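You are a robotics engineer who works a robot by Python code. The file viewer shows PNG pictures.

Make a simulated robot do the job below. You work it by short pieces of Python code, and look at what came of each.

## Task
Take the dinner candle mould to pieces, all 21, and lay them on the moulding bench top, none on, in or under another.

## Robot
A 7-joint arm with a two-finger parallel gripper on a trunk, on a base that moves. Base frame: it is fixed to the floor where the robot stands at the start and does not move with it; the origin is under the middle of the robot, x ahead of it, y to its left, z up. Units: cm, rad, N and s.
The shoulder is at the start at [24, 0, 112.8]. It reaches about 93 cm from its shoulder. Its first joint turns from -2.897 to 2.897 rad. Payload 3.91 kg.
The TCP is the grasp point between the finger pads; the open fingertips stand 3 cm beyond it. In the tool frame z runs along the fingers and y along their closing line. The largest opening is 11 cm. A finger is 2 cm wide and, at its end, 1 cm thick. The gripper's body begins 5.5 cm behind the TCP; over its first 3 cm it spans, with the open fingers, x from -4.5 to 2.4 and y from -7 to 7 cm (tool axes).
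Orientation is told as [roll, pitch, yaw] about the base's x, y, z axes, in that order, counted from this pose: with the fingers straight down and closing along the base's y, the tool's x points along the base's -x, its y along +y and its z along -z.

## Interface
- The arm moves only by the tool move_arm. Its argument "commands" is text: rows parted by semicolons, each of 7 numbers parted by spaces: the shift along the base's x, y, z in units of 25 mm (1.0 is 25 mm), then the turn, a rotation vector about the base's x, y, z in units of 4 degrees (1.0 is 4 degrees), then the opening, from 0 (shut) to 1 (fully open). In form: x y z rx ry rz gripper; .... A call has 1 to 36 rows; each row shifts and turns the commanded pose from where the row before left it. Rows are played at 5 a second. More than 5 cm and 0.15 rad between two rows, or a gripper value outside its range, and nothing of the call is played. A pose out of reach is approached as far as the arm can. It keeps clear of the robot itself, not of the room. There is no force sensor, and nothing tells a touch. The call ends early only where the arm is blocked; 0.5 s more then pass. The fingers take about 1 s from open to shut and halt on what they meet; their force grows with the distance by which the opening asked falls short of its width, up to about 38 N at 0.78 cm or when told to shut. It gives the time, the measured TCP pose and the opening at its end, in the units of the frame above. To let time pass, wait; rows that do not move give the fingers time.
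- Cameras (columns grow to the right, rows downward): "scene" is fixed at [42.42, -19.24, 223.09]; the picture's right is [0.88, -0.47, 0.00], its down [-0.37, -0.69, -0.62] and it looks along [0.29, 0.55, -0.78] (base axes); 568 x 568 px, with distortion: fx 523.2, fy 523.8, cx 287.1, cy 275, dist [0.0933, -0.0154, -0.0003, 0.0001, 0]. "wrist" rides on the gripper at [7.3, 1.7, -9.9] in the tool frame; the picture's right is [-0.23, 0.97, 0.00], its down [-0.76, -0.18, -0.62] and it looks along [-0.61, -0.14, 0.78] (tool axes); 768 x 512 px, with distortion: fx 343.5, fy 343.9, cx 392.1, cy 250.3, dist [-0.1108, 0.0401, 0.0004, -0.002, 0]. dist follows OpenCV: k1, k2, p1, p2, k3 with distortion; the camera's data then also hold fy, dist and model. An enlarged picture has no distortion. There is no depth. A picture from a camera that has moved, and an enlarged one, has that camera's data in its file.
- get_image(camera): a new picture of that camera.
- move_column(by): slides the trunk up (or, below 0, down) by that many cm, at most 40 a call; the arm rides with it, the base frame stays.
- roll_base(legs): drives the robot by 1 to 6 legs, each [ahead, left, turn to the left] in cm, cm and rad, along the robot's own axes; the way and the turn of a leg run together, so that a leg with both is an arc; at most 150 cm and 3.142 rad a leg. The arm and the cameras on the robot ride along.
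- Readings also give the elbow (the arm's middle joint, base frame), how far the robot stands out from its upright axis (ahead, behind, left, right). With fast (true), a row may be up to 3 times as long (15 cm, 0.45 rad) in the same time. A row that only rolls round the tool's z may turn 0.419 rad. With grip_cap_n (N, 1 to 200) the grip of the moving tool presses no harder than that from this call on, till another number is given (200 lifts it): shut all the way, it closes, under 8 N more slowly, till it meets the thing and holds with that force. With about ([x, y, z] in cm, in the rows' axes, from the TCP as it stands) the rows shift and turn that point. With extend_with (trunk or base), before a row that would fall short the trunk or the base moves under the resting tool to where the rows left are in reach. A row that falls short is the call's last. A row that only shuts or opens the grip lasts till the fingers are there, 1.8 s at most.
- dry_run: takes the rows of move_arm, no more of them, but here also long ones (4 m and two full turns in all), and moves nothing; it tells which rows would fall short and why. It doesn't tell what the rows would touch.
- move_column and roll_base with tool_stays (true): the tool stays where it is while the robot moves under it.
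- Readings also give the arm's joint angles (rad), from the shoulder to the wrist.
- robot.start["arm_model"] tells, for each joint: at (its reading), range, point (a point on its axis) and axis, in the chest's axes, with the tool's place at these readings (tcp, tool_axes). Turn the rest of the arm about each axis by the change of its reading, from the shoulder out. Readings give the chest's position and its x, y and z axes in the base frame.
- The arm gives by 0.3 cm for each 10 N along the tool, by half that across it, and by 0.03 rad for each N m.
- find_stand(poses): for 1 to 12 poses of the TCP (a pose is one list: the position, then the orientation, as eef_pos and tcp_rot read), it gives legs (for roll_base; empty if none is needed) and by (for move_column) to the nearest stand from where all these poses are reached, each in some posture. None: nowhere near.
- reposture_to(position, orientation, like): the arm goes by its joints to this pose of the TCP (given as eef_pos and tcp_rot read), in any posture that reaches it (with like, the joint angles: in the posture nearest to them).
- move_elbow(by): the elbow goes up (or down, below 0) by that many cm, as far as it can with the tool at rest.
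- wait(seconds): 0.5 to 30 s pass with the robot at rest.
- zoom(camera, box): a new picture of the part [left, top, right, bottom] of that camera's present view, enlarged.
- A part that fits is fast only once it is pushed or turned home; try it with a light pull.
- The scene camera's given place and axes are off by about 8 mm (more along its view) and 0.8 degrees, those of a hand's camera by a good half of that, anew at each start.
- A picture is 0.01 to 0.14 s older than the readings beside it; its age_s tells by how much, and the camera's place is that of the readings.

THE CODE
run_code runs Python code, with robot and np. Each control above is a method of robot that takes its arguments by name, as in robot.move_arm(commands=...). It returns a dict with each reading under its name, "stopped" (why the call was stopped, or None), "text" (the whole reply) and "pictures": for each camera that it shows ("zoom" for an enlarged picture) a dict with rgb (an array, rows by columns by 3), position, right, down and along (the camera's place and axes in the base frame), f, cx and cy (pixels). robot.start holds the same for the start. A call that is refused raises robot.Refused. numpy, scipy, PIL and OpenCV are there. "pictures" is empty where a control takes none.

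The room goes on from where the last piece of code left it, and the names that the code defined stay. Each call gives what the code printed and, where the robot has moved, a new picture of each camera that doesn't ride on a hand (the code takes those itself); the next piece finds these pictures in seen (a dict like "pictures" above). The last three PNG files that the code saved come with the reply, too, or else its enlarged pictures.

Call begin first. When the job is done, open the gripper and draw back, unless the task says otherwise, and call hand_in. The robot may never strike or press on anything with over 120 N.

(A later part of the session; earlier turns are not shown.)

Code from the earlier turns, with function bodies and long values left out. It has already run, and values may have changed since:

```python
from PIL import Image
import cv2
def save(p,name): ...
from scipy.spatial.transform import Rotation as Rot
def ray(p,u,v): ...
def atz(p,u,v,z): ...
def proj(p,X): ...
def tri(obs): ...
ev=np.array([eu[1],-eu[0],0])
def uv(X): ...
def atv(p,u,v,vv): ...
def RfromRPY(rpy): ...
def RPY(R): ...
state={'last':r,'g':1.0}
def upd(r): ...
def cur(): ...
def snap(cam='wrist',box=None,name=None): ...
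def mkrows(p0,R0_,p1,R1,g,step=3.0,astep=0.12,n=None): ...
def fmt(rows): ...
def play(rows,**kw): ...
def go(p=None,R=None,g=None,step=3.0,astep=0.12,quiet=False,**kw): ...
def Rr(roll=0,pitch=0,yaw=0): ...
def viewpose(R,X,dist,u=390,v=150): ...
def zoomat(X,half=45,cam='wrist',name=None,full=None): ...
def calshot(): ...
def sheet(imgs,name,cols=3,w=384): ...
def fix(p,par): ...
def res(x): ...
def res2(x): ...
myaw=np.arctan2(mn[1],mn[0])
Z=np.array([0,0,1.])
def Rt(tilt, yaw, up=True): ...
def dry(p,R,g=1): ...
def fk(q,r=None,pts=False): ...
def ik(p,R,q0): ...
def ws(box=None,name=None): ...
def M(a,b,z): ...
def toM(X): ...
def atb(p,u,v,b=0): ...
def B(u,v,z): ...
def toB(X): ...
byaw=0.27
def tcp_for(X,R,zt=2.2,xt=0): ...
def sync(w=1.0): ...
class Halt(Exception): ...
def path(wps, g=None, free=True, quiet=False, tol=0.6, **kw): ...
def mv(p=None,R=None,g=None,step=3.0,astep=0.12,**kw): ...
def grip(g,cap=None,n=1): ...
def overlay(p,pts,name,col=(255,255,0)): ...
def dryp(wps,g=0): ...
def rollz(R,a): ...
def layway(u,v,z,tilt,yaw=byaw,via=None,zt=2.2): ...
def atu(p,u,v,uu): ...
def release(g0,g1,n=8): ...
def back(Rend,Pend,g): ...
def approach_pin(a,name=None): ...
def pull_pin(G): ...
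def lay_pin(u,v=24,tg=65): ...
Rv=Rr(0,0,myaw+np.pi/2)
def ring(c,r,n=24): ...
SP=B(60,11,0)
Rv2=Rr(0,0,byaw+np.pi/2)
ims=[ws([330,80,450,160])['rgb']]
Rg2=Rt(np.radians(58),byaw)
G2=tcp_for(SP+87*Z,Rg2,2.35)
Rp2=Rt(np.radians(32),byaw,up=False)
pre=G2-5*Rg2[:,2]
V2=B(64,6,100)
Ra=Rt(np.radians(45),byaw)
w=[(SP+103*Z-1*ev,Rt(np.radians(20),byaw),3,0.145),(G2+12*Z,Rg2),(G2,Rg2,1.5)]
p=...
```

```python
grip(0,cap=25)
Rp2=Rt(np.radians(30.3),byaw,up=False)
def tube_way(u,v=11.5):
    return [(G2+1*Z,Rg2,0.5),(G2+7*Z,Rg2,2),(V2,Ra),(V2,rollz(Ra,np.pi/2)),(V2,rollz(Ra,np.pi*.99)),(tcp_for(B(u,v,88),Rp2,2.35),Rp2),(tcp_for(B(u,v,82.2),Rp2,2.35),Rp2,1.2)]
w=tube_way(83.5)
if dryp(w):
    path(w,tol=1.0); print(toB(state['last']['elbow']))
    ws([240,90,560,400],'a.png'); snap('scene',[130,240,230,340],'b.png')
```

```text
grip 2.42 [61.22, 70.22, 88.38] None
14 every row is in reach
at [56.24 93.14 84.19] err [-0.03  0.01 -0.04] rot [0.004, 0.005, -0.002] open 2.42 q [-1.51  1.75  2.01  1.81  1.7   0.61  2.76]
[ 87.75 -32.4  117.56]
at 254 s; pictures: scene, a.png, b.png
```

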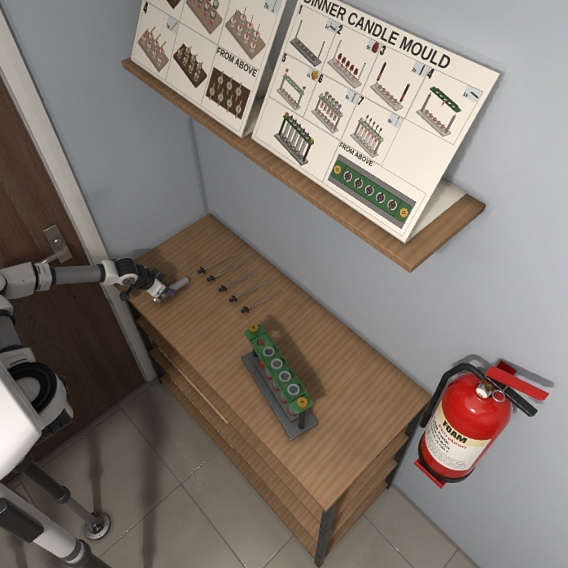

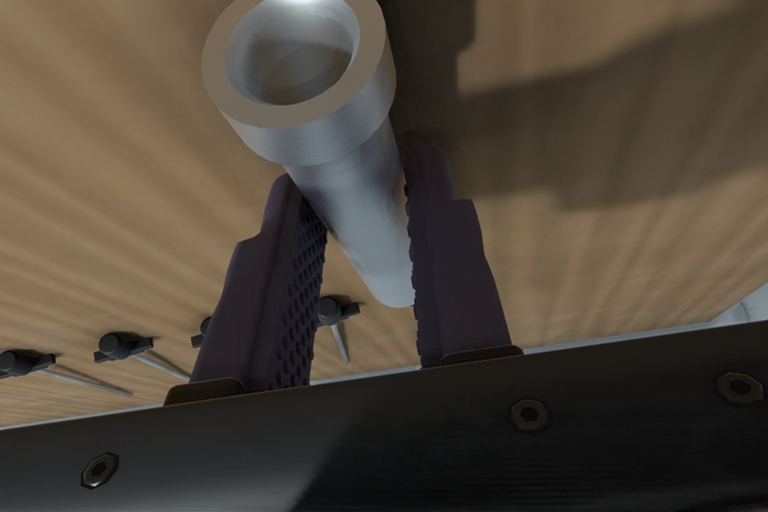

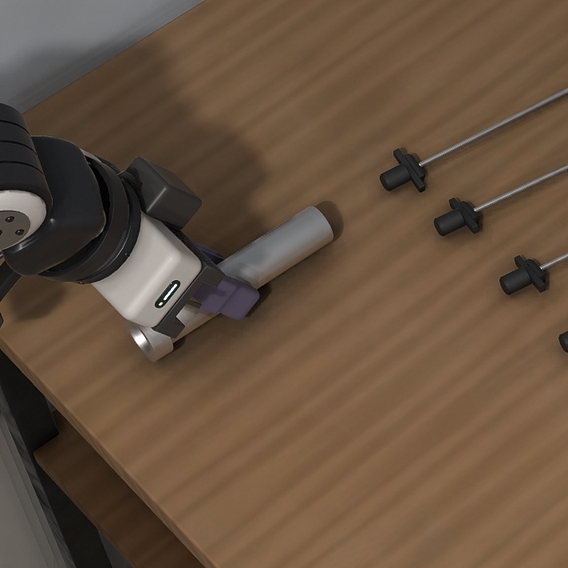

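```python
ims=[]
for z in (81.5,81.25,81.05):
    mv(tcp_for(B(83.5,11.5,z),Rp2,2.35),step=0.25,free=False); ims.append(ws([240,60,560,400])['rgb'])
release(0.24,0.33,5)
ims.append(ws([240,60,560,400])['rgb'])
robot.wait(seconds=3); ims.append(ws([240,60,560,400])['rgb'])
robot.wait(seconds=5); ims.append(ws([240,60,560,400])['rgb'])
sheet(ims,'a.png',3,500)
```

```text
at [56.26 93.13 83.61] err [-0.01  0.    0.08] rot [0.003, -0.0, -0.002] open 2.42 q [-1.51  1.74  2.02  1.8   1.72  0.59  2.75]
at [56.25 93.13 83.61] err [-0.02  0.    0.33] rot [0.003, -0.002, -0.0] open 2.42 q [-1.51  1.74  2.02  1.8   1.72  0.59  2.75]
at [56.25 93.13 83.61] err [-0.02  0.    0.53] rot [0.004, -0.004, -0.002] open 2.42 q [-1.51  1.74  2.02  1.8   1.72  0.59  2.75]
released 3.64 257.2
at 265 s; pictures: scene, a.png
```

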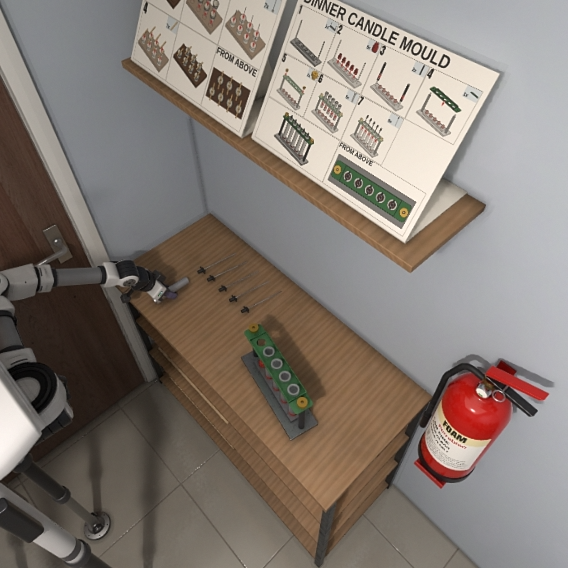

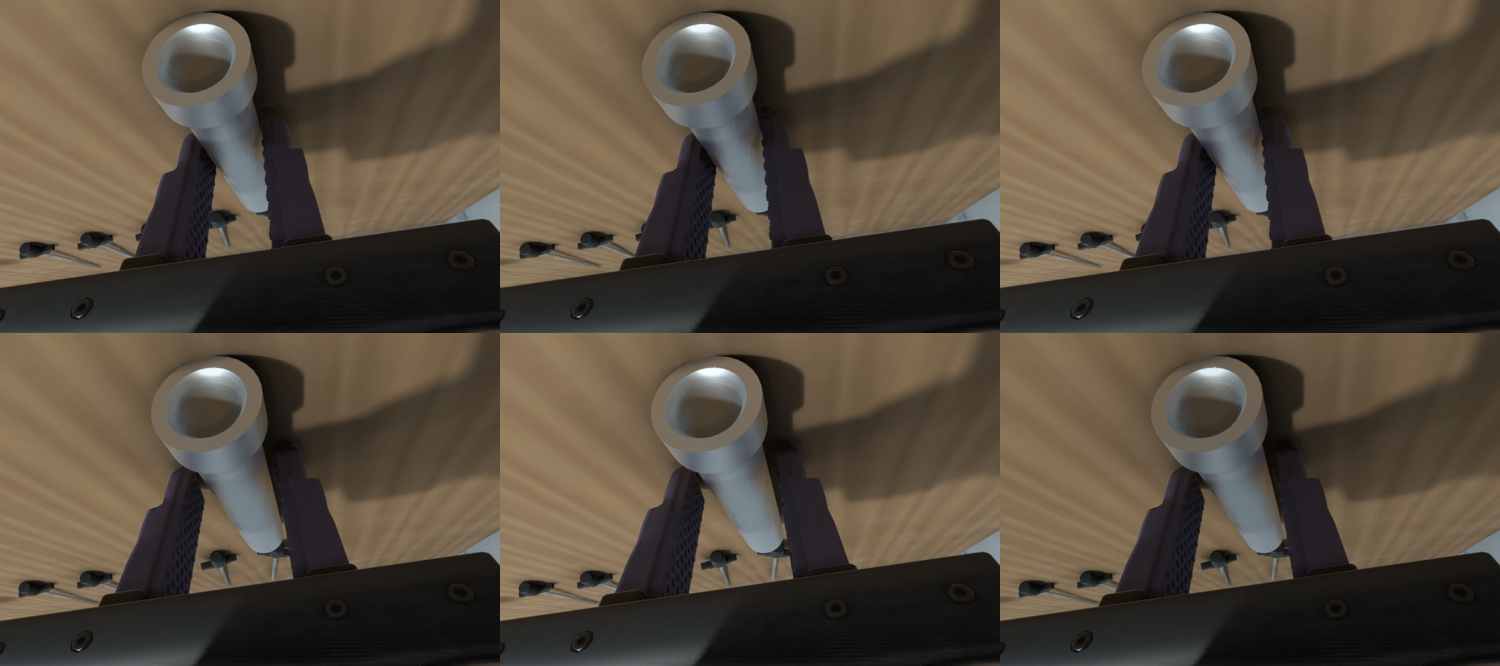

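```python
mv(state['cp']+8*Z,step=1.0,tol=1.0)
a=snap('scene',[130,240,230,340]); robot.wait(seconds=5); b=snap('scene',[130,240,230,340])
sheet([a['rgb'],b['rgb']],'a.png',2,500)
def to_tube(a):
    # from the laying pose (camera toward the robot) to the upright hand above the mould
    w=[(B(64,9,104),Rr(0,0,byaw+0.5),3.5,0.14),(M(max(a,8),0,105),Rv,3.5,0.14),(M(a,0,102),Rv,2)]
    path(w,g=0.4,tol=1.0)
    G=M(a,0,98.35)
    mv(G,step=0.7,free=False)
    p=ws([280,110,520,270]); im=p['rgb'].copy()
    for u,v in proj(p,ring(M(a,0,96.03),1.6)): cv2.circle(im,(int(u),int(v)),2,(255,255,0),-1)
    return G,im
G,im=to_tube(4.38); Image.fromarray(im).save('b.png')
```

```text
at [56.22 93.08 91.03] err [-0.05 -0.05 -0.05] rot [-0.001, 0.003, 0.0] open 3.64 q [-1.55  1.85  1.9   1.84  1.54  0.68  2.83]
at [ 72.57  49.15 101.96] err [-0.22  0.09 -0.04] rot [0.002, -0.002, -0.001] open 4.45 q [-0.53  1.88  1.62  1.61  1.27  1.51  0.73]
at [72.74 49.08 98.6 ] err [-0.05  0.02  0.25] rot [-0.0, -0.002, -0.001] open 4.44 q [-0.52  1.83  1.67  1.62  1.31  1.46  0.72]
at 278 s; pictures: scene, a.png, b.png
```

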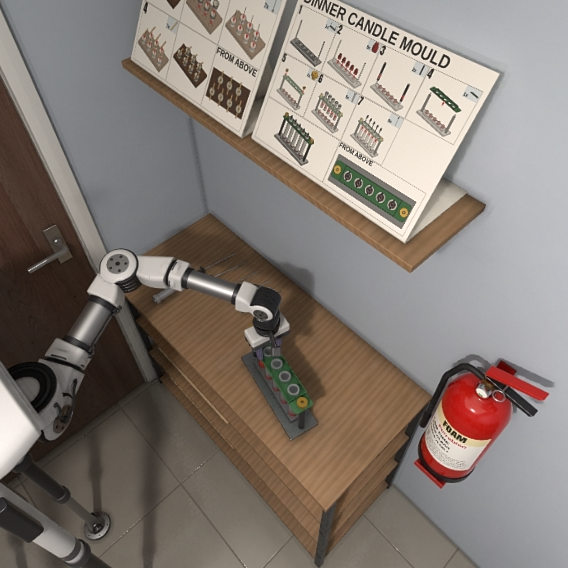

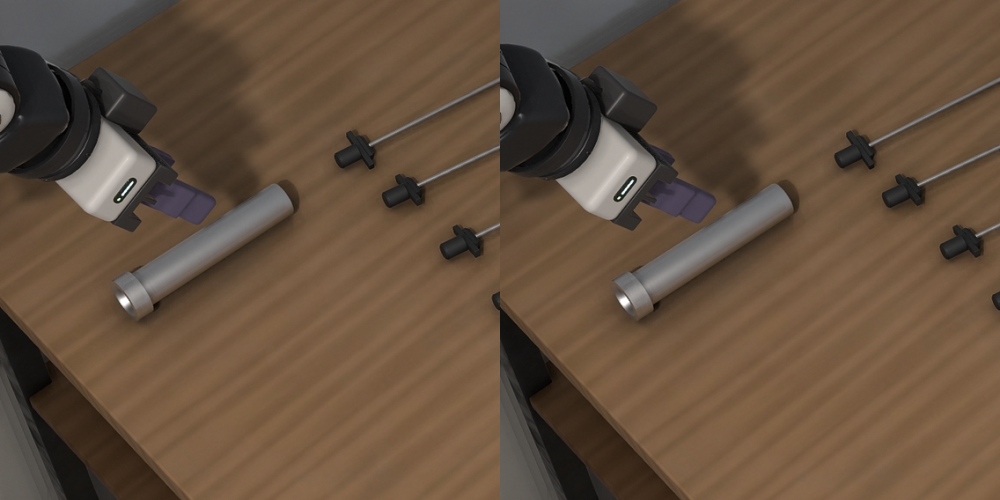

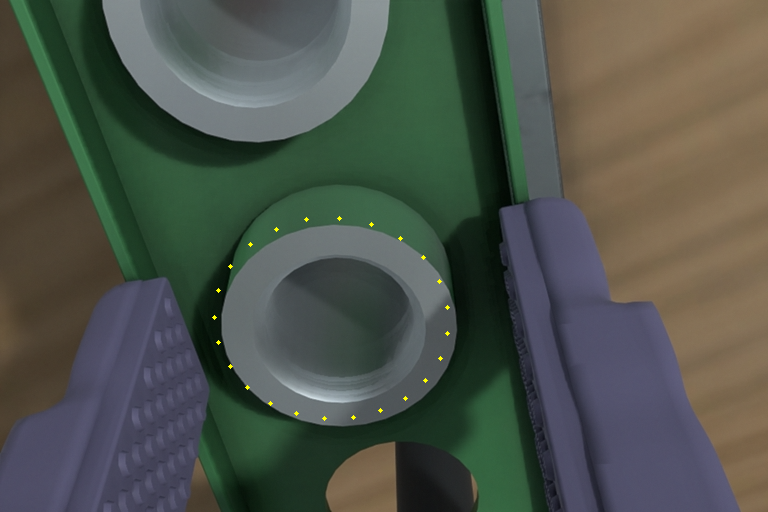

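```python
def pull_tube(G):
    G=G.copy(); G[2]=98.45
    mv(G,step=0.3,free=False,quiet=True)
    r=grip(0,cap=25)
    if not 2.9<r['opening']<3.3: raise Halt('width')
    r=path([(G+2*Z,None,0.3),(G+15.8*Z,None,1.2)],free=False)
    if not 2.9<r['opening']<3.3: raise Halt('lost')
    s=snap('scene',[225,320,335,430])['rgb']
    path([(SP+114*Z,Rv2,2),(SP+96.8*Z,Rv2,2)])
    mv(SP+95.2*Z,step=0.3,free=False)
    a=ws([280,80,520,270])['rgb']
    release(0.32,0.45,4)
    mv(SP+103*Z,step=1.5,quiet=True)
    G2=tcp_for(SP+87*Z+0.15*ev,Rg2,2.3)
    path([(SP+103*Z-1*ev,Rt(np.radians(20),byaw),3,0.145),(G2+12*Z,Rg2),(G2,Rg2,1.5)],g=0.55)
    p=ws([240,30,560,290]); im=p['rgb'].copy()
    for u,v in proj(p,ring(SP+93.0*Z,1.6)+ring(SP+79.7*Z,1.2)): cv2.circle(im,(int(u),int(v)),2,(255,255,0),-1)
    return [s,a,im],G2
ims,G2=pull_tube(G); sheet(ims,'a.png',3,500)
```

```text
grip 3.12 [72.75, 49.07, 98.42] None
at [ 72.68  49.17 114.27] err [-0.11  0.11  0.02] rot [-0.005, -0.003, -0.001] open 3.12 q [-0.51  2.    1.47  1.45  1.15  1.71  0.8 ]
at [63.31 70.5  96.71] err [ 0.11 -0.16 -0.09] rot [-0.002, -0.001, -0.003] open 3.12 q [-1.08  1.75  1.6   1.83  1.4   1.5   0.83]
at [63.25 70.75 95.49] err [0.05 0.09 0.29] rot [-0.0, -0.0, 0.001] open 3.12 q [-1.08  1.74  1.62  1.83  1.42  1.48  0.83]
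released 4.98 291.6
at [61.47 70.32 88.34] err [0.01 0.14 0.12] rot [0.002, -0.0, -0.0] open 6.12 q [-1.71  0.78  1.79  2.38  2.86  1.14 -0.61]
at 299 s; pictures: scene, a.png
```

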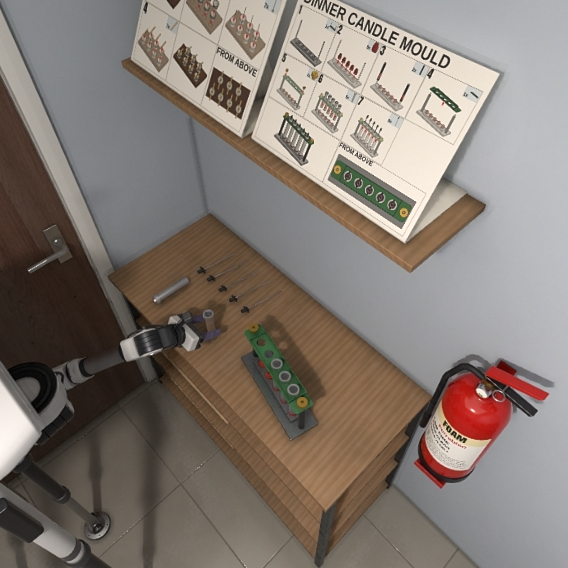

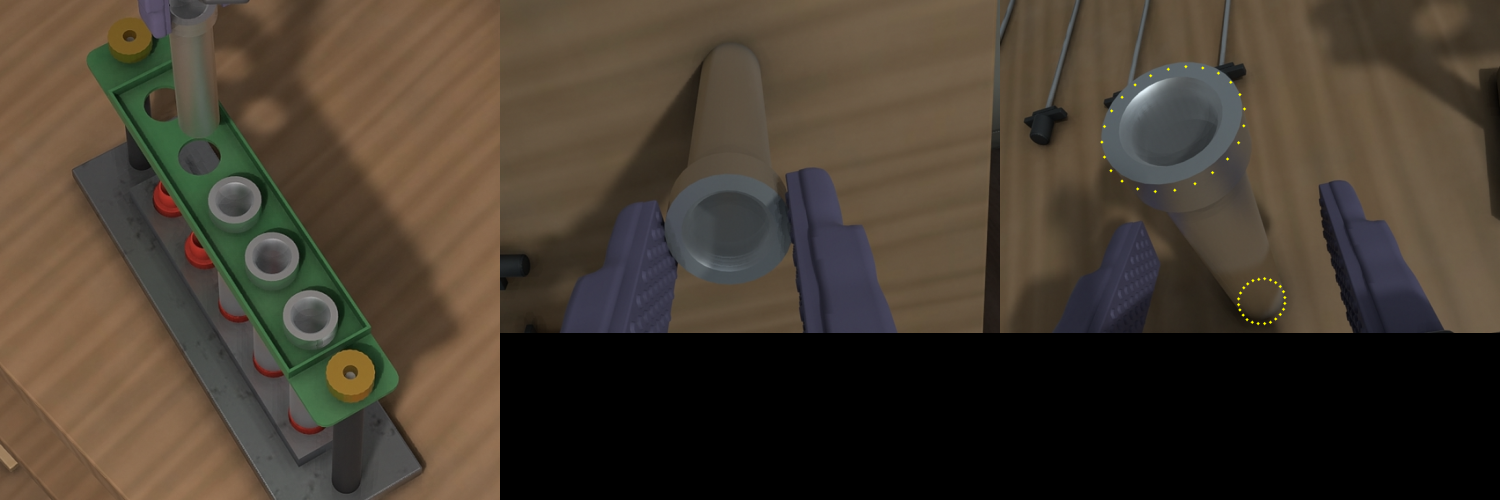

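```python
def touch_down(p_start,R,drop=1.0,dz=0.2):
    mv(p_start,R,step=0.4,free=False,quiet=True,tol=1.0)
    zs=[cur()[0][2]]; p=np.array(p_start,float)
    for k in range(int(round(drop/dz))):
        p=p-dz*Z
        mv(p,R,step=dz,free=False,quiet=True,tol=1.0); zs.append(cur()[0][2])
        if zs[-1]-p[2]>0.17 and zs[-2]-zs[-1]<0.07: break
    else: print('no touch felt')
    print('touch: cmd',round(p[2],2),'zs',zs)
    if zs[-1]-p[2]>0.15: mv(p+(zs[-1]-p[2]-0.08)*Z,R,free=False,quiet=True,tol=1.0)
def lay_tube(u):
    r=grip(0,cap=25)
    if not 2.2<r['opening']<2.6: raise Halt('width')
    path(tube_way(u),tol=1.0)
    touch_down(tcp_for(B(u,11.5,81.7),Rp2,2.35),Rp2,0.8)
    release(0.24,0.33,5); robot.wait(seconds=1)
    a=ws([240,60,560,400])['rgb']
    mv(state['cp']+8*Z,step=1.0,tol=1.0,quiet=True)
    return [a,ws()['rgb']]
sheet(lay_tube(77),'a.png',2,500)
G,im=to_tube(-0.03); ims,G2=pull_tube(G); sheet([im]+ims,'b.png',2,500)
```

```text
grip 2.43 [61.54, 70.15, 88.36] None
at [57.92 86.68 84.29] err [-0.08 -0.18  0.06] rot [-0.002, 0.005, 0.0] open 2.43 q [-1.47  1.76  2.    1.95  1.89  0.66  2.48]
touch: cmd 83.33 zs [np.float64(83.8), np.float64(83.52), np.float64(83.5)]
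released 3.65 316.0
at [ 72.98  44.62 101.86] err [-0.01 -0.04 -0.14] rot [-0.005, -0.003, -0.003] open 4.44 q [-0.44  1.89  1.65  1.58  1.25  1.49  0.68]
at [72.8  44.77 98.45] err [-0.19  0.11  0.1 ] rot [-0.005, -0.002, -0.002] open 4.44 q [-0.43  1.85  1.69  1.6   1.29  1.44  0.66]
grip 3.14 [72.82, 44.75, 98.46] None
at [ 72.94  44.62 114.25] err [-0.05 -0.04  0.  ] rot [-0.005, -0.002, -0.004] open 3.14 q [-0.41  2.    1.47  1.42  1.16  1.72  0.73]
at [63.15 70.74 96.87] err [-0.05  0.08  0.07] rot [-0.001, -0.001, -0.006] open 3.14 q [-1.08  1.73  1.58  1.83  1.42  1.52  0.83]
at [63.24 70.79 95.36] err [0.04 0.13 0.16] rot [-0.002, -0.001, -0.004] open 3.14 q [-1.08  1.71  1.6   1.83  1.44  1.5   0.83]
released 4.89 338.5
at [61.31 70.25 88.33] err [-0.15  0.07  0.11] rot [0.002, 0.004, 0.004] open 6.0 q [-1.68  0.85  1.81  2.38  2.86  1.12 -0.69]
at 346 s; pictures: scene, a.png, b.png
```

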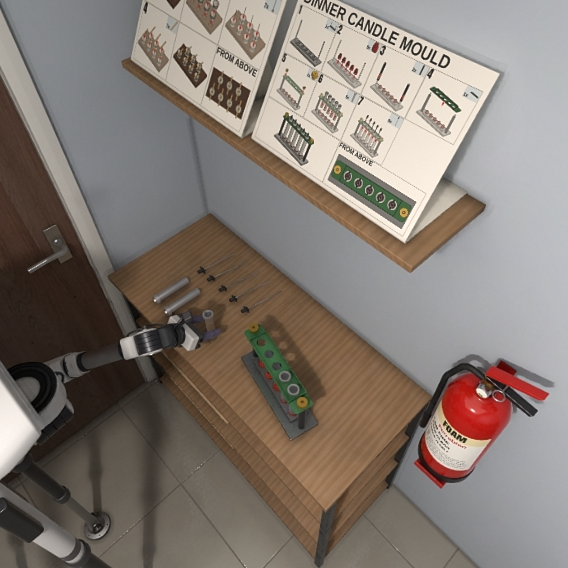

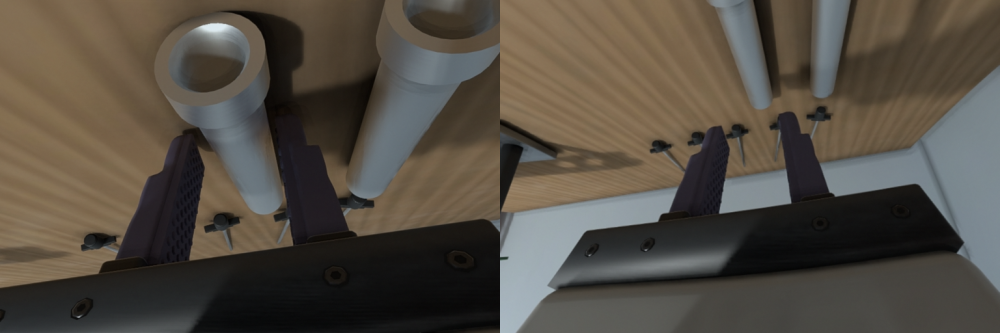

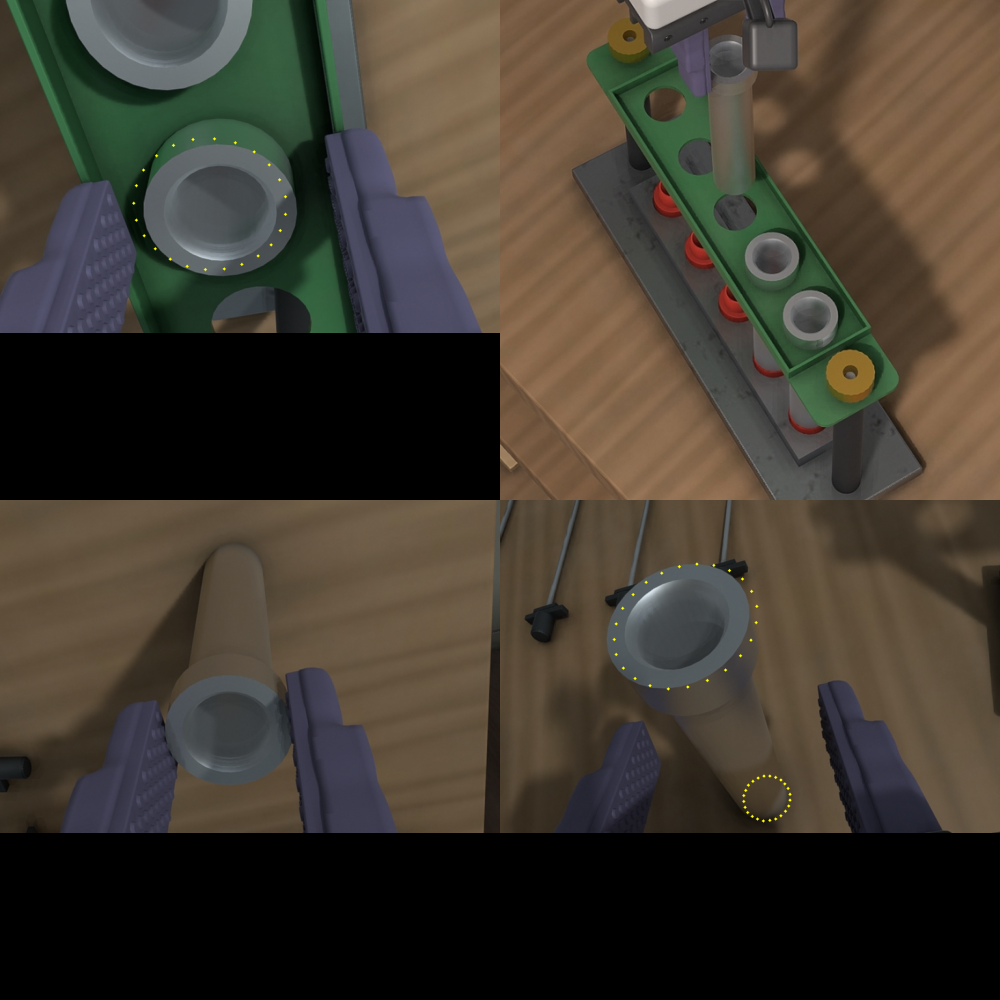

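```python
sheet(lay_tube(70.5),'a.png',2,500)
G,im=to_tube(-4.43); ims,G2=pull_tube(G); sheet([im,ims[2],ims[1],ims[0][80:413]],'b.png',2,500)
```

```text
grip 2.42 [61.49, 70.36, 88.32] None
at [59.65 80.65 84.24] err [-0.08  0.05  0.01] rot [-0.001, -0.0, 0.0] open 2.42 q [-1.39  1.76  2.    2.06  2.06  0.72  2.21]
touch: cmd 83.33 zs [np.float64(83.67), np.float64(83.51), np.float64(83.51)]
released 3.43 361.9
at [ 73.03  40.28 101.97] err [-0.15  0.02 -0.03] rot [-0.003, 0.002, -0.001] open 4.43 q [-0.34  1.87  1.64  1.54  1.26  1.51  0.61]
at [73.12 40.31 98.45] err [-0.06  0.05  0.1 ] rot [-0.003, 0.0, -0.001] open 4.44 q [-0.34  1.83  1.68  1.57  1.31  1.47  0.59]
grip 3.11 [73.14, 40.31, 98.45] None
at [ 73.13  40.26 114.29] err [-0.05 -0.    0.04] rot [-0.002, 0.0, 0.001] open 3.11 q [-0.31  2.01  1.51  1.39  1.14  1.7   0.67]
at [63.31 70.78 96.67] err [ 0.11  0.12 -0.13] rot [-0.005, 0.001, -0.004] open 3.11 q [-1.08  1.72  1.58  1.83  1.43  1.52  0.83]
at [63.31 70.75 95.39] err [0.11 0.09 0.19] rot [-0.003, -0.001, -0.003] open 3.11 q [-1.08  1.7   1.6   1.83  1.45  1.51  0.83]
released 4.93 385.5
at [61.56 70.17 88.21] err [ 0.1  -0.01 -0.01] rot [-0.003, 0.004, 0.001] open 6.03 q [-1.68  0.84  1.8   2.37  2.86  1.12 -0.69]
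at 393 s; pictures: scene, a.png, b.png
```

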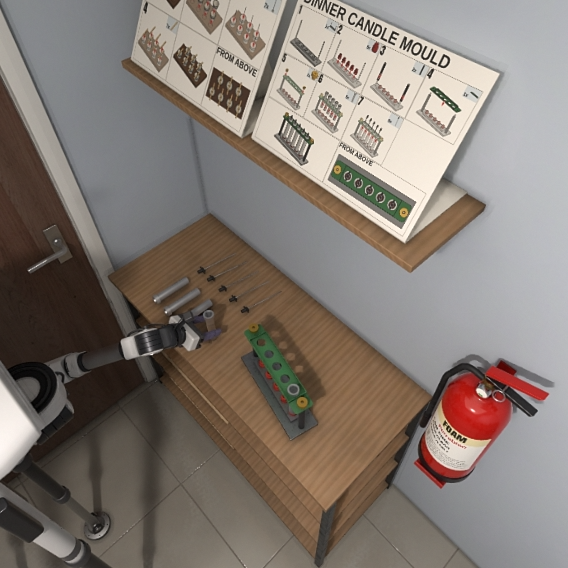

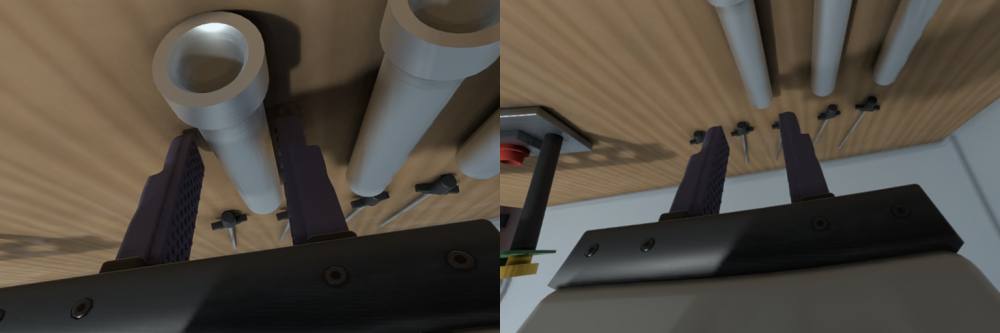

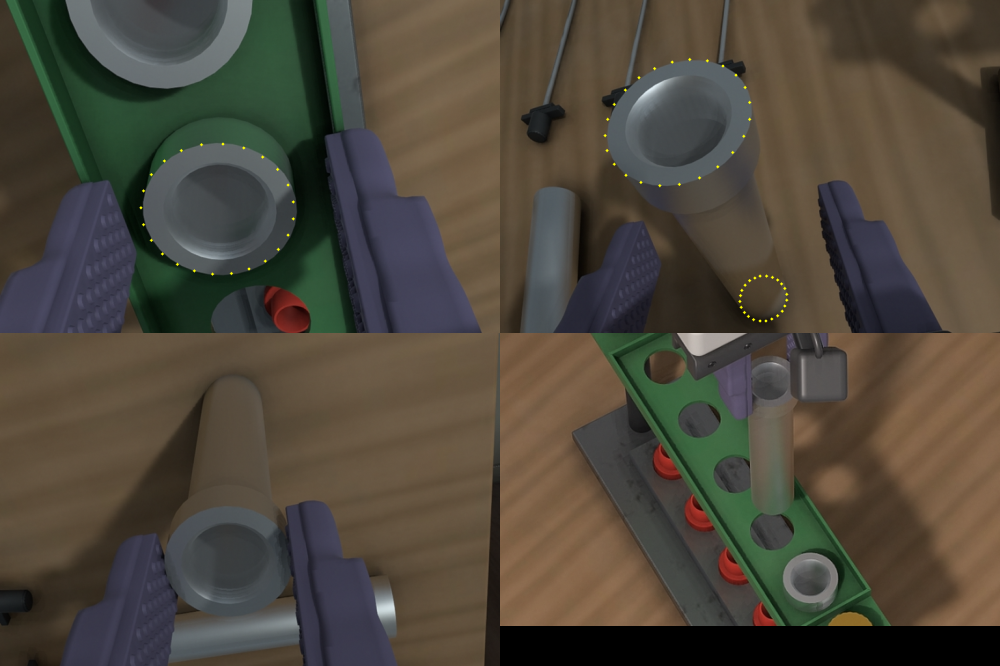

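```python
sheet(lay_tube(64),'a.png',2,500)
SP=B(59,11,0)
G,im=to_tube(-8.83); ims,G2=pull_tube(G); sheet([im,ims[2],ims[1],ims[0][150:483]],'b.png',2,500)
```

```text
grip 2.44 [61.51, 70.12, 88.21] None
at [61.4  74.39 84.09] err [-0.07  0.06 -0.14] rot [-0.002, -0.004, 0.001] open 2.44 q [-1.29  1.73  1.98  2.14  2.19  0.84  2.01]
touch: cmd 83.13 zs [np.float64(83.68), np.float64(83.66), np.float64(83.44), np.float64(83.43)]
released 3.91 410.0
at [ 73.35  35.75 101.99] err [-0.03 -0.11 -0.01] rot [-0.005, 0.003, 0.001] open 4.44 q [-0.23  1.88  1.65  1.49  1.25  1.52  0.56]
at [73.4  36.07 98.46] err [0.02 0.21 0.11] rot [-0.004, 0.0, -0.001] open 4.44 q [-0.23  1.83  1.69  1.51  1.3   1.47  0.55]
grip 3.14 [73.38, 36.07, 98.46] None
at [ 73.39  35.93 114.25] err [0.01 0.07 0.  ] rot [-0.004, 0.0, -0.001] open 3.14 q [-0.2   2.02  1.53  1.32  1.14  1.71  0.63]
at [63.41 69.64 96.84] err [-0.05 -0.06  0.04] rot [-0.002, 0.0, -0.003] open 3.14 q [-1.06  1.72  1.57  1.83  1.42  1.53  0.8 ]
at [63.61 69.74 95.35] err [0.15 0.04 0.15] rot [-0.002, 0.0, -0.002] open 3.14 q [-1.06  1.71  1.59  1.84  1.45  1.51  0.8 ]
released 4.92 434.4
clock: 441.9
eef_pos: [61.76, 69.24, 89.15]
tcp_rot: [0.005, 1.007, -2.864]
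opening: 6.04
joint angles: [-1.635, 0.869, 1.785, 2.391, 2.859, 1.154, -0.731]
elbow: [12.84, 76.55, 89.1]
out of reach, approached as far as the arm can: row 26 (row 26: joint 5 at its end (1 is at the shoulder); short by 0.8 cm and 0.0 rad)
joints allow a turn about the tool's z of: [3.84, -2.793]
trunk travel left (down, up): [-64.3, 3.9]
robot x, y, heading: [-4.63, 43.9, 0.264]
stands out: [74.0, 34.0, 35.1, 34.0]
chest position: [8.66, 47.6, 112.86]
chest axes: [[0.9645, 0.2642, 0.0], [-0.2642, 0.9645, -0.0001], [-0.0001, 0.0001, 1.0]]
Traceback (most recent call last):
  File "code52", line 4, in <module>
    G,im=to_tube(-8.83); ims,G2=pull_tube(G); sheet([im,ims[2],ims[1],ims[0][150:483]],'b.png',2,500)
                                ~~~~~~~~~^^^
  File "code49", line 16, in pull_tube
    path([(SP+103*Z-1*ev,Rt(np.radians(20),byaw),3,0.145),(G2+12*Z,Rg2),(G2,Rg2,1.5)],g=0.55)
    ~~~~^^^^^^^^^^^^^^^^^^^^^^^^^^^^^^^^^^^^^^^^^^^^^^^^^^^^^^^^^^^^^^^^^^^^^^^^^^^^^^^^^^^^^
  File "code22", line 20, in path
    print(r['text']); sync(); raise Halt('short or blocked')
                              ^^^^^^^^^^^^^^^^^^^^^^^^^^^^^^
Halt: short or blocked
at 442 s; pictures: scene, a.png
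```

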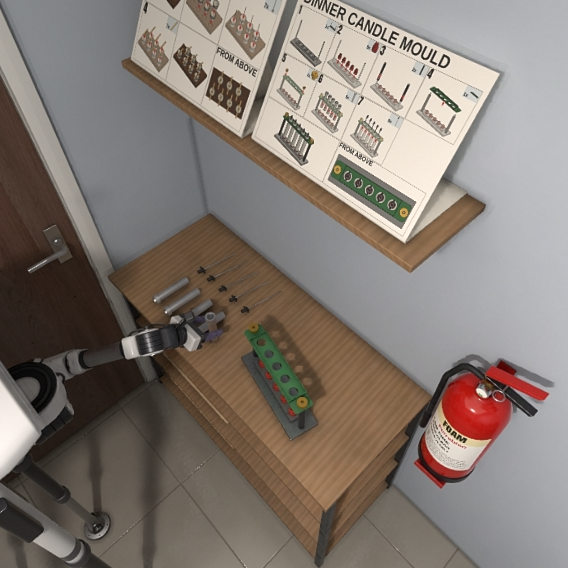

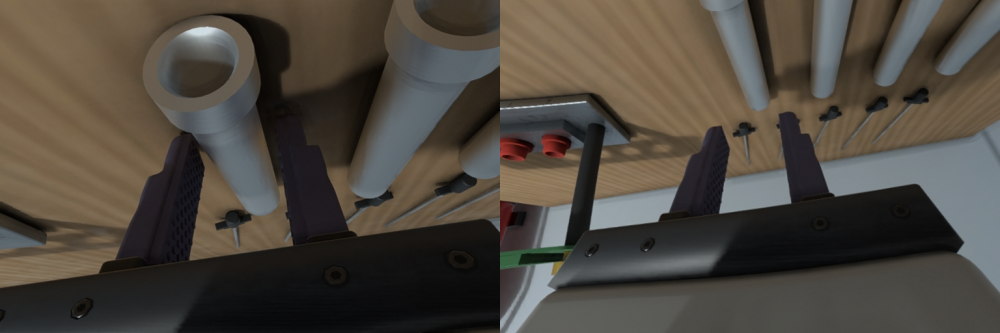

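```python
G2=state['cp'].copy()
p=ws([240,30,560,290]); overlay(p,ring(SP+93.0*Z,1.6)+ring(SP+79.7*Z,1.2),'a.png')
print(toB(G2+2.35*Rg2[:,2]))
dryp(tube_way(57.5,11))
```

```text
[59.01 11.23 87.9 ]
14 every row is in reach
at 442 s; pictures: scene, a.png
```

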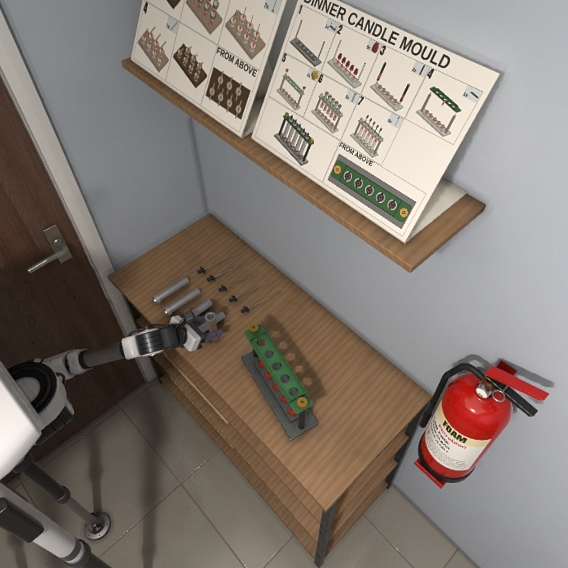

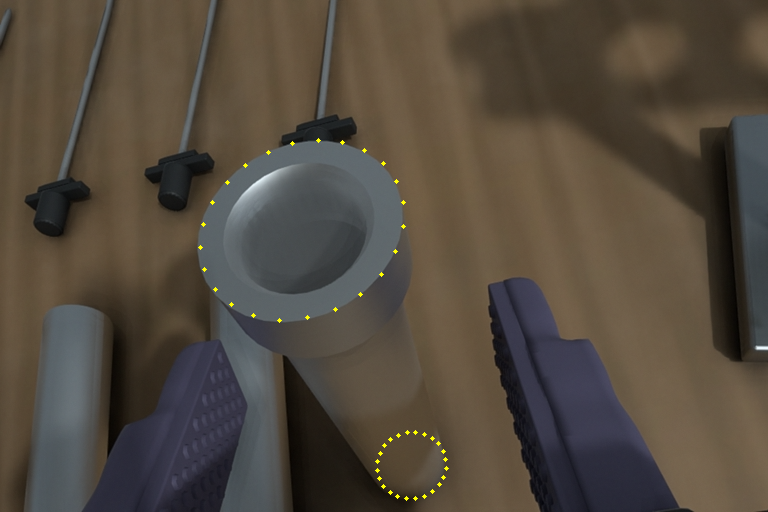

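```python
sheet(lay_tube(57.3),'a.png',2,500)
Rn=Rr(0,0,myaw+np.pi/2)
path([(B(60,7,104),Rr(0,0,byaw+0.5),3.5,0.14),(M(13.2,0,105),Rn,3.5,0.14),(M(13.2,0,102),Rn,2)],g=0.45,tol=1.0)
p=ws([280,110,520,270]); overlay(p,ring(M(13.2,0,96.6),1.5),'b.png')
```

```text
grip 2.45 [61.75, 69.23, 89.15] None
at [63.23 67.83 84.24] err [-0.03 -0.05  0.01] rot [0.009, 0.005, 0.0] open 2.45 q [-1.15  1.71  1.97  2.18  2.25  0.95  1.83]
touch: cmd 83.33 zs [np.float64(83.68), np.float64(83.54), np.float64(83.51)]
released 3.61 457.7
at [ 72.45  57.96 101.94] err [ 0.06  0.09 -0.06] rot [-0.004, 0.007, -0.002] open 4.92 q [-0.68  1.86  1.61  1.58  1.28  1.53  0.91]
at 464 s; pictures: scene, a.png, b.png
```

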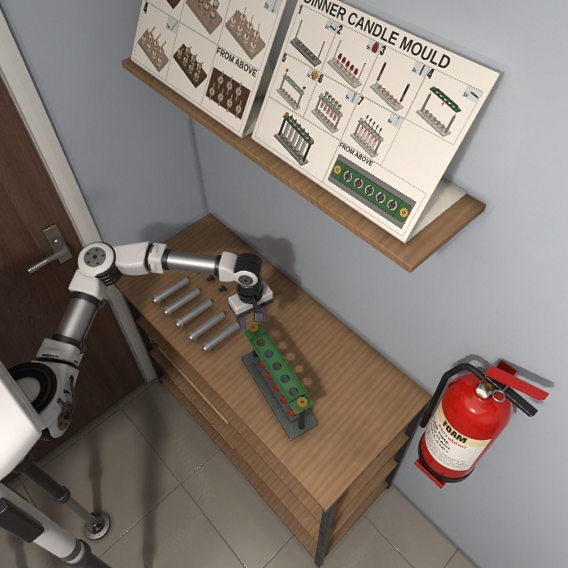

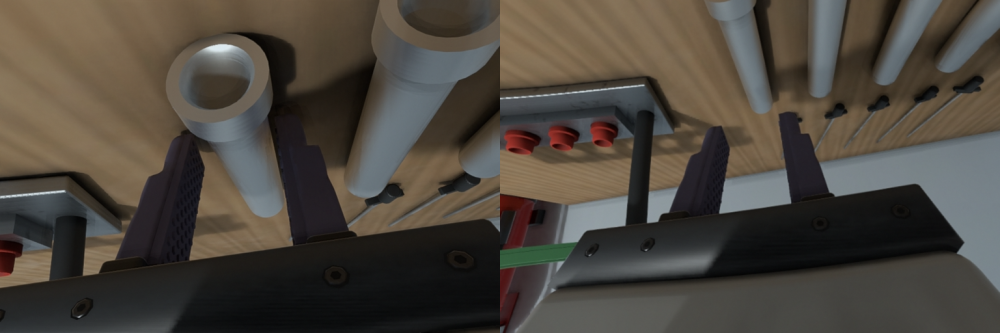

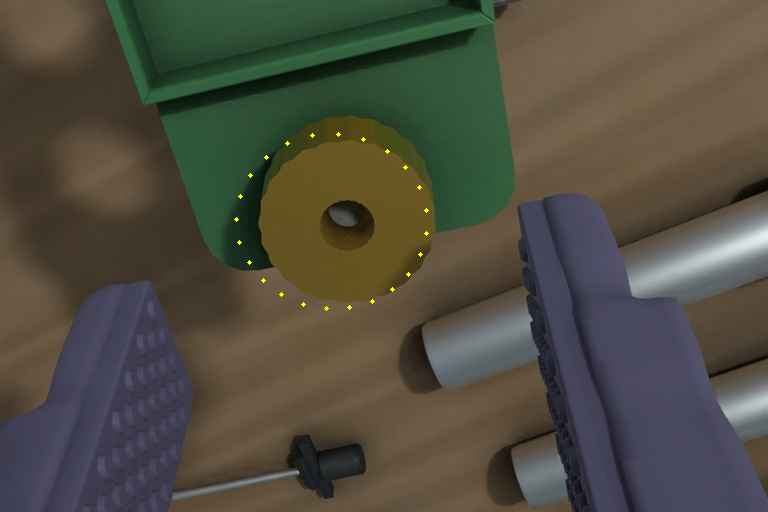

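```python
print(toM(atz(p,347,224,96.6)))
mv(M(13.2,-0.12,98.7),step=0.7)
p=ws([280,110,520,270]); overlay(p,ring(M(13.2,0,96.6),1.4),'a.png')
```

```text
[13.23 -0.24 96.6 ]
at [72.24 57.98 98.52] err [-0.03  0.11 -0.18] rot [-0.003, 0.005, -0.004] open 4.92 q [-0.69  1.82  1.65  1.61  1.32  1.49  0.89]
at 466 s; pictures: scene, a.png
```

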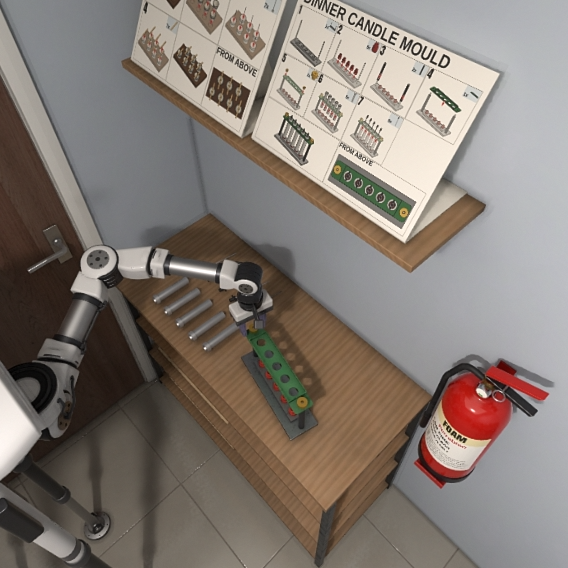

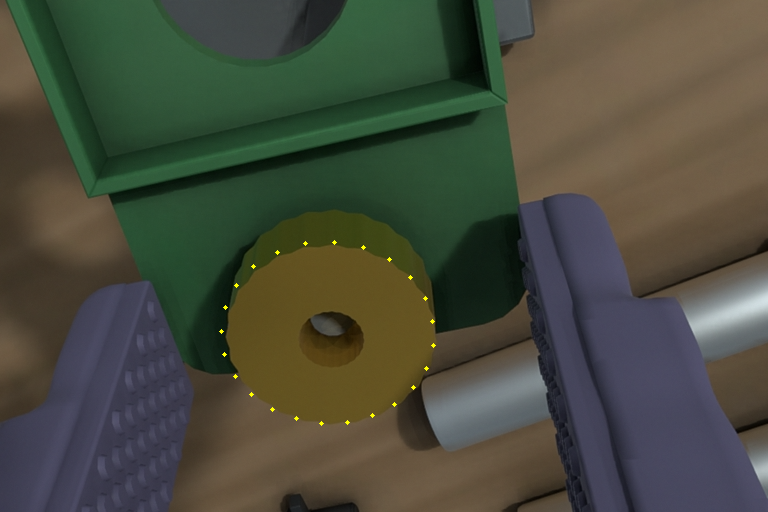

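```python
def intool(p,u,v,z):
    X=atz(p,u,v,z); return p['R'].T@(X-p['tcp'])
d=intool(p,331.5,339,96.6); print(d)
mv(state['cp']+Rn@np.array([0,d[1],0]),free=False)
NG=state['cp'].copy()
grip(0,cap=8)
ims=[ws([280,110,520,270])['rgb']]
mv(NG+0.4*Z,step=0.1,free=False)
ims.append(ws([280,110,520,270])['rgb'])
sheet(ims,'a.png',2,700)
```

```text
[ 0.08 -0.1   1.92]
at [72.37 57.85 98.56] err [ 0.01 -0.05 -0.09] rot [-0.002, 0.004, -0.003] open 4.92 q [-0.68  1.82  1.65  1.61  1.32  1.49  0.89]
grip 2.76 [72.53, 57.94, 98.64] None
at [72.53 57.94 98.65] err [ 0.17  0.04 -0.41] rot [-0.003, -0.0, -0.002] open 2.74 q [-0.69  1.82  1.65  1.61  1.32  1.49  0.89]
at 469 s; pictures: scene, a.png
```

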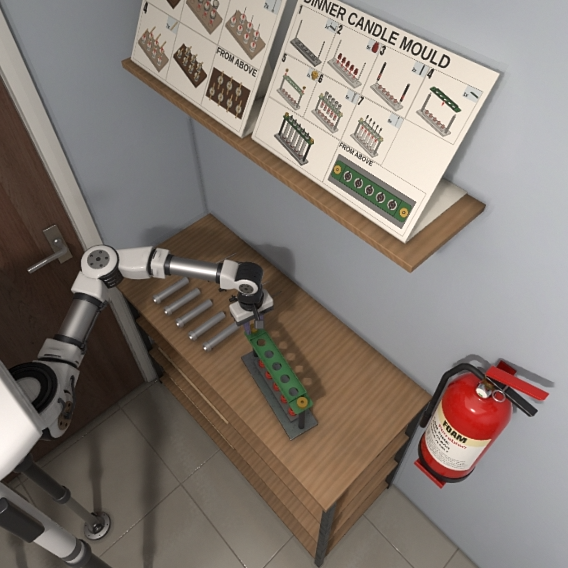

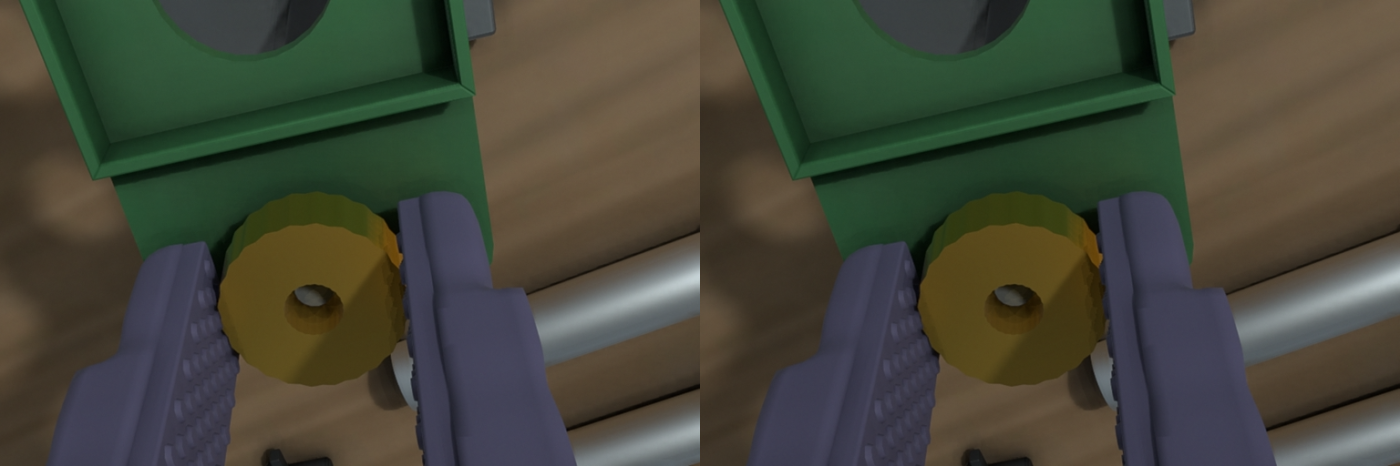

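```python
NG=np.array([72.44,57.9,98.65])
mv(NG+0.1*Z,step=0.2,free=False)
grip(0,cap=20)
ims=[ws([280,110,520,270])['rgb']]
for k in (0.3,0.8,1.6):
    mv(NG+0.12*Z,Rr(0,0,myaw+np.pi/2+k),astep=0.1,free=False)
    ims.append(ws([280,110,520,270])['rgb'])
sheet(ims,'a.png',2,600)
snap('scene',[215,300,345,430],'c.png');
```

```text
at [72.54 57.94 98.66] err [ 0.1   0.04 -0.09] rot [-0.003, 0.002, -0.002] open 2.74 q [-0.68  1.82  1.65  1.61  1.32  1.49  0.89]
grip 2.68 [72.54, 57.94, 98.66] None
at [72.53 57.93 98.67] err [ 0.09  0.03 -0.1 ] rot [0.0, 0.002, -0.006] open 2.68 q [-0.68  1.84  1.67  1.61  1.3   1.47  0.6 ]
at [72.52 57.94 98.68] err [ 0.08  0.04 -0.09] rot [-0.003, -0.003, -0.002] open 2.68 q [-0.68  1.87  1.7   1.61  1.27  1.43  0.1 ]
at [72.4  57.93 98.62] err [-0.04  0.03 -0.15] rot [-0.001, -0.004, -0.002] open 2.68 q [-0.68  1.9   1.72  1.61  1.25  1.41 -0.69]
at 475 s; pictures: scene, a.png, c.png
```

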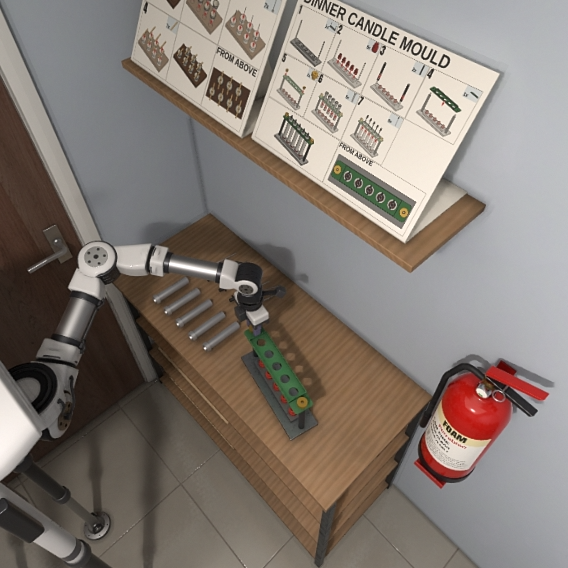

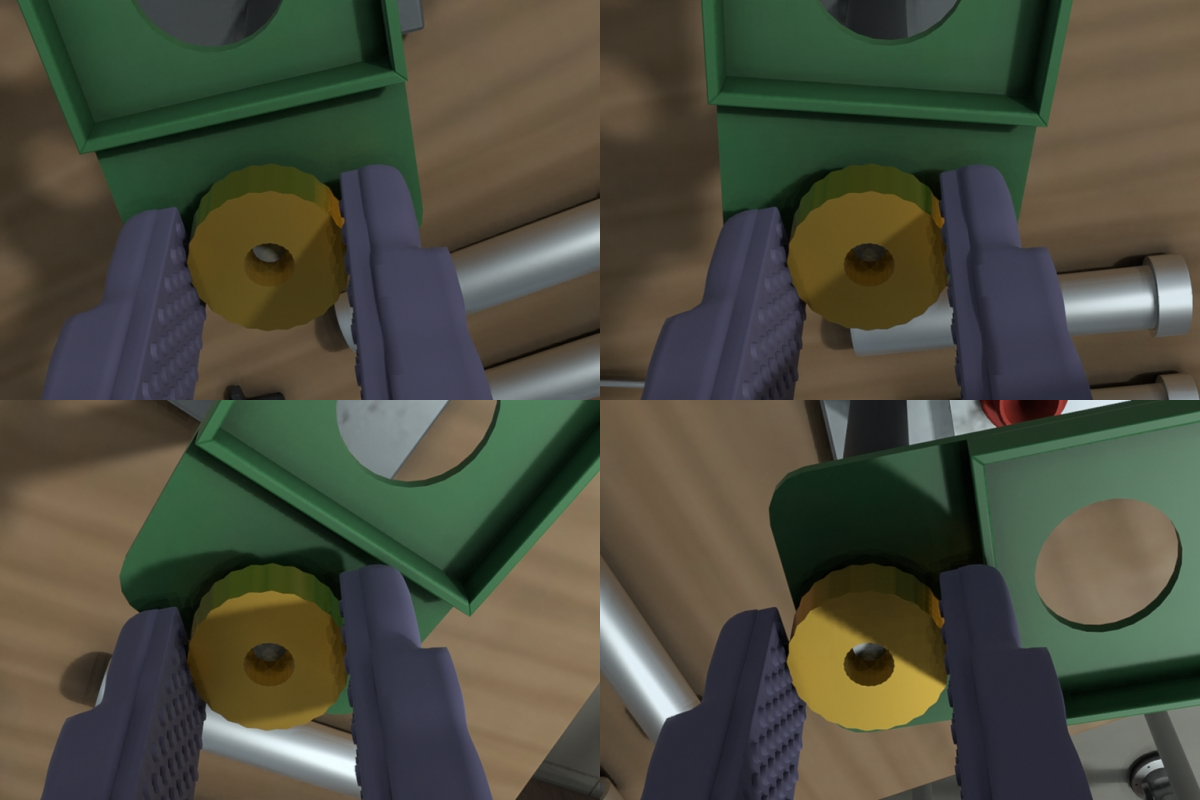

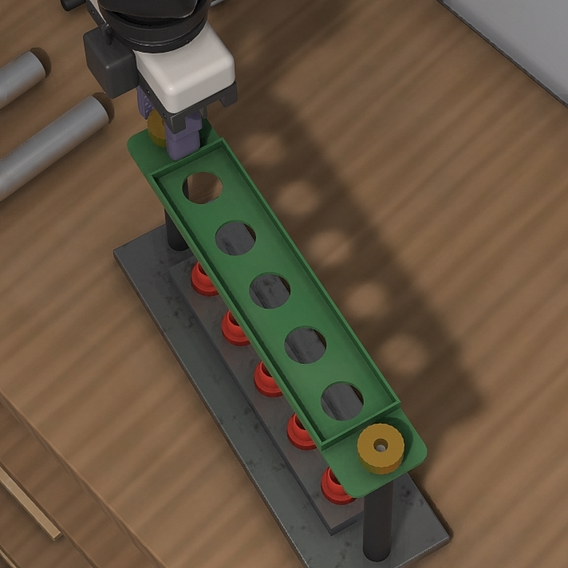

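```python
def spin(ang,dz=0.0,astep=0.2,g=None):
    # pure yaw about the vertical through the TCP, with a steady rise
    if g is None: g=state['g']
    state['g']=g
    n=int(np.ceil(abs(ang)/(astep if dz==0 else min(astep,0.145))))
    rows=[[0,0,dz/n/2.5,0,0,np.degrees(ang/n)/4,g]]*n
    for i in range(0,n,36):
        r=upd(robot.move_arm(commands=fmt(rows[i:i+36])))
        if r['stopped'] or 'out of reach' in r['text']: print(r['text']); sync(); raise Halt('spin')
    state['cp']=state['cp']+dz*Z; state['cR']=Rot.from_euler('z',ang).as_matrix()@state['cR']
    p1,R1=cur(); print('spin',p1,'err',p1-state['cp'],'rot',np.round(Rot.from_matrix(R1@state['cR'].T).as_rotvec(),3).tolist(),'open',r['opening'],'q7',r['joint angles'][6])
    return r
spin(2.1,0.08)
ims=[ws([280,110,520,270])['rgb']]
mv(state['cp']+0.3*Z,step=0.1,free=False,tol=1)
ims.append(ws([280,110,520,270])['rgb'])
sheet(ims,'a.png',2,700)
```

```text
spin [72.41 57.93 98.66] err [-0.03  0.03 -0.19] rot [-0.0, 0.004, 0.0] open 2.68 q7 -2.765
at [72.36 57.97 98.74] err [-0.08  0.07 -0.41] rot [-0.001, 0.004, -0.002] open 2.71 q [-0.66  1.97  1.8   1.61  1.17  1.34 -2.76]
at 479 s; pictures: scene, a.png
```

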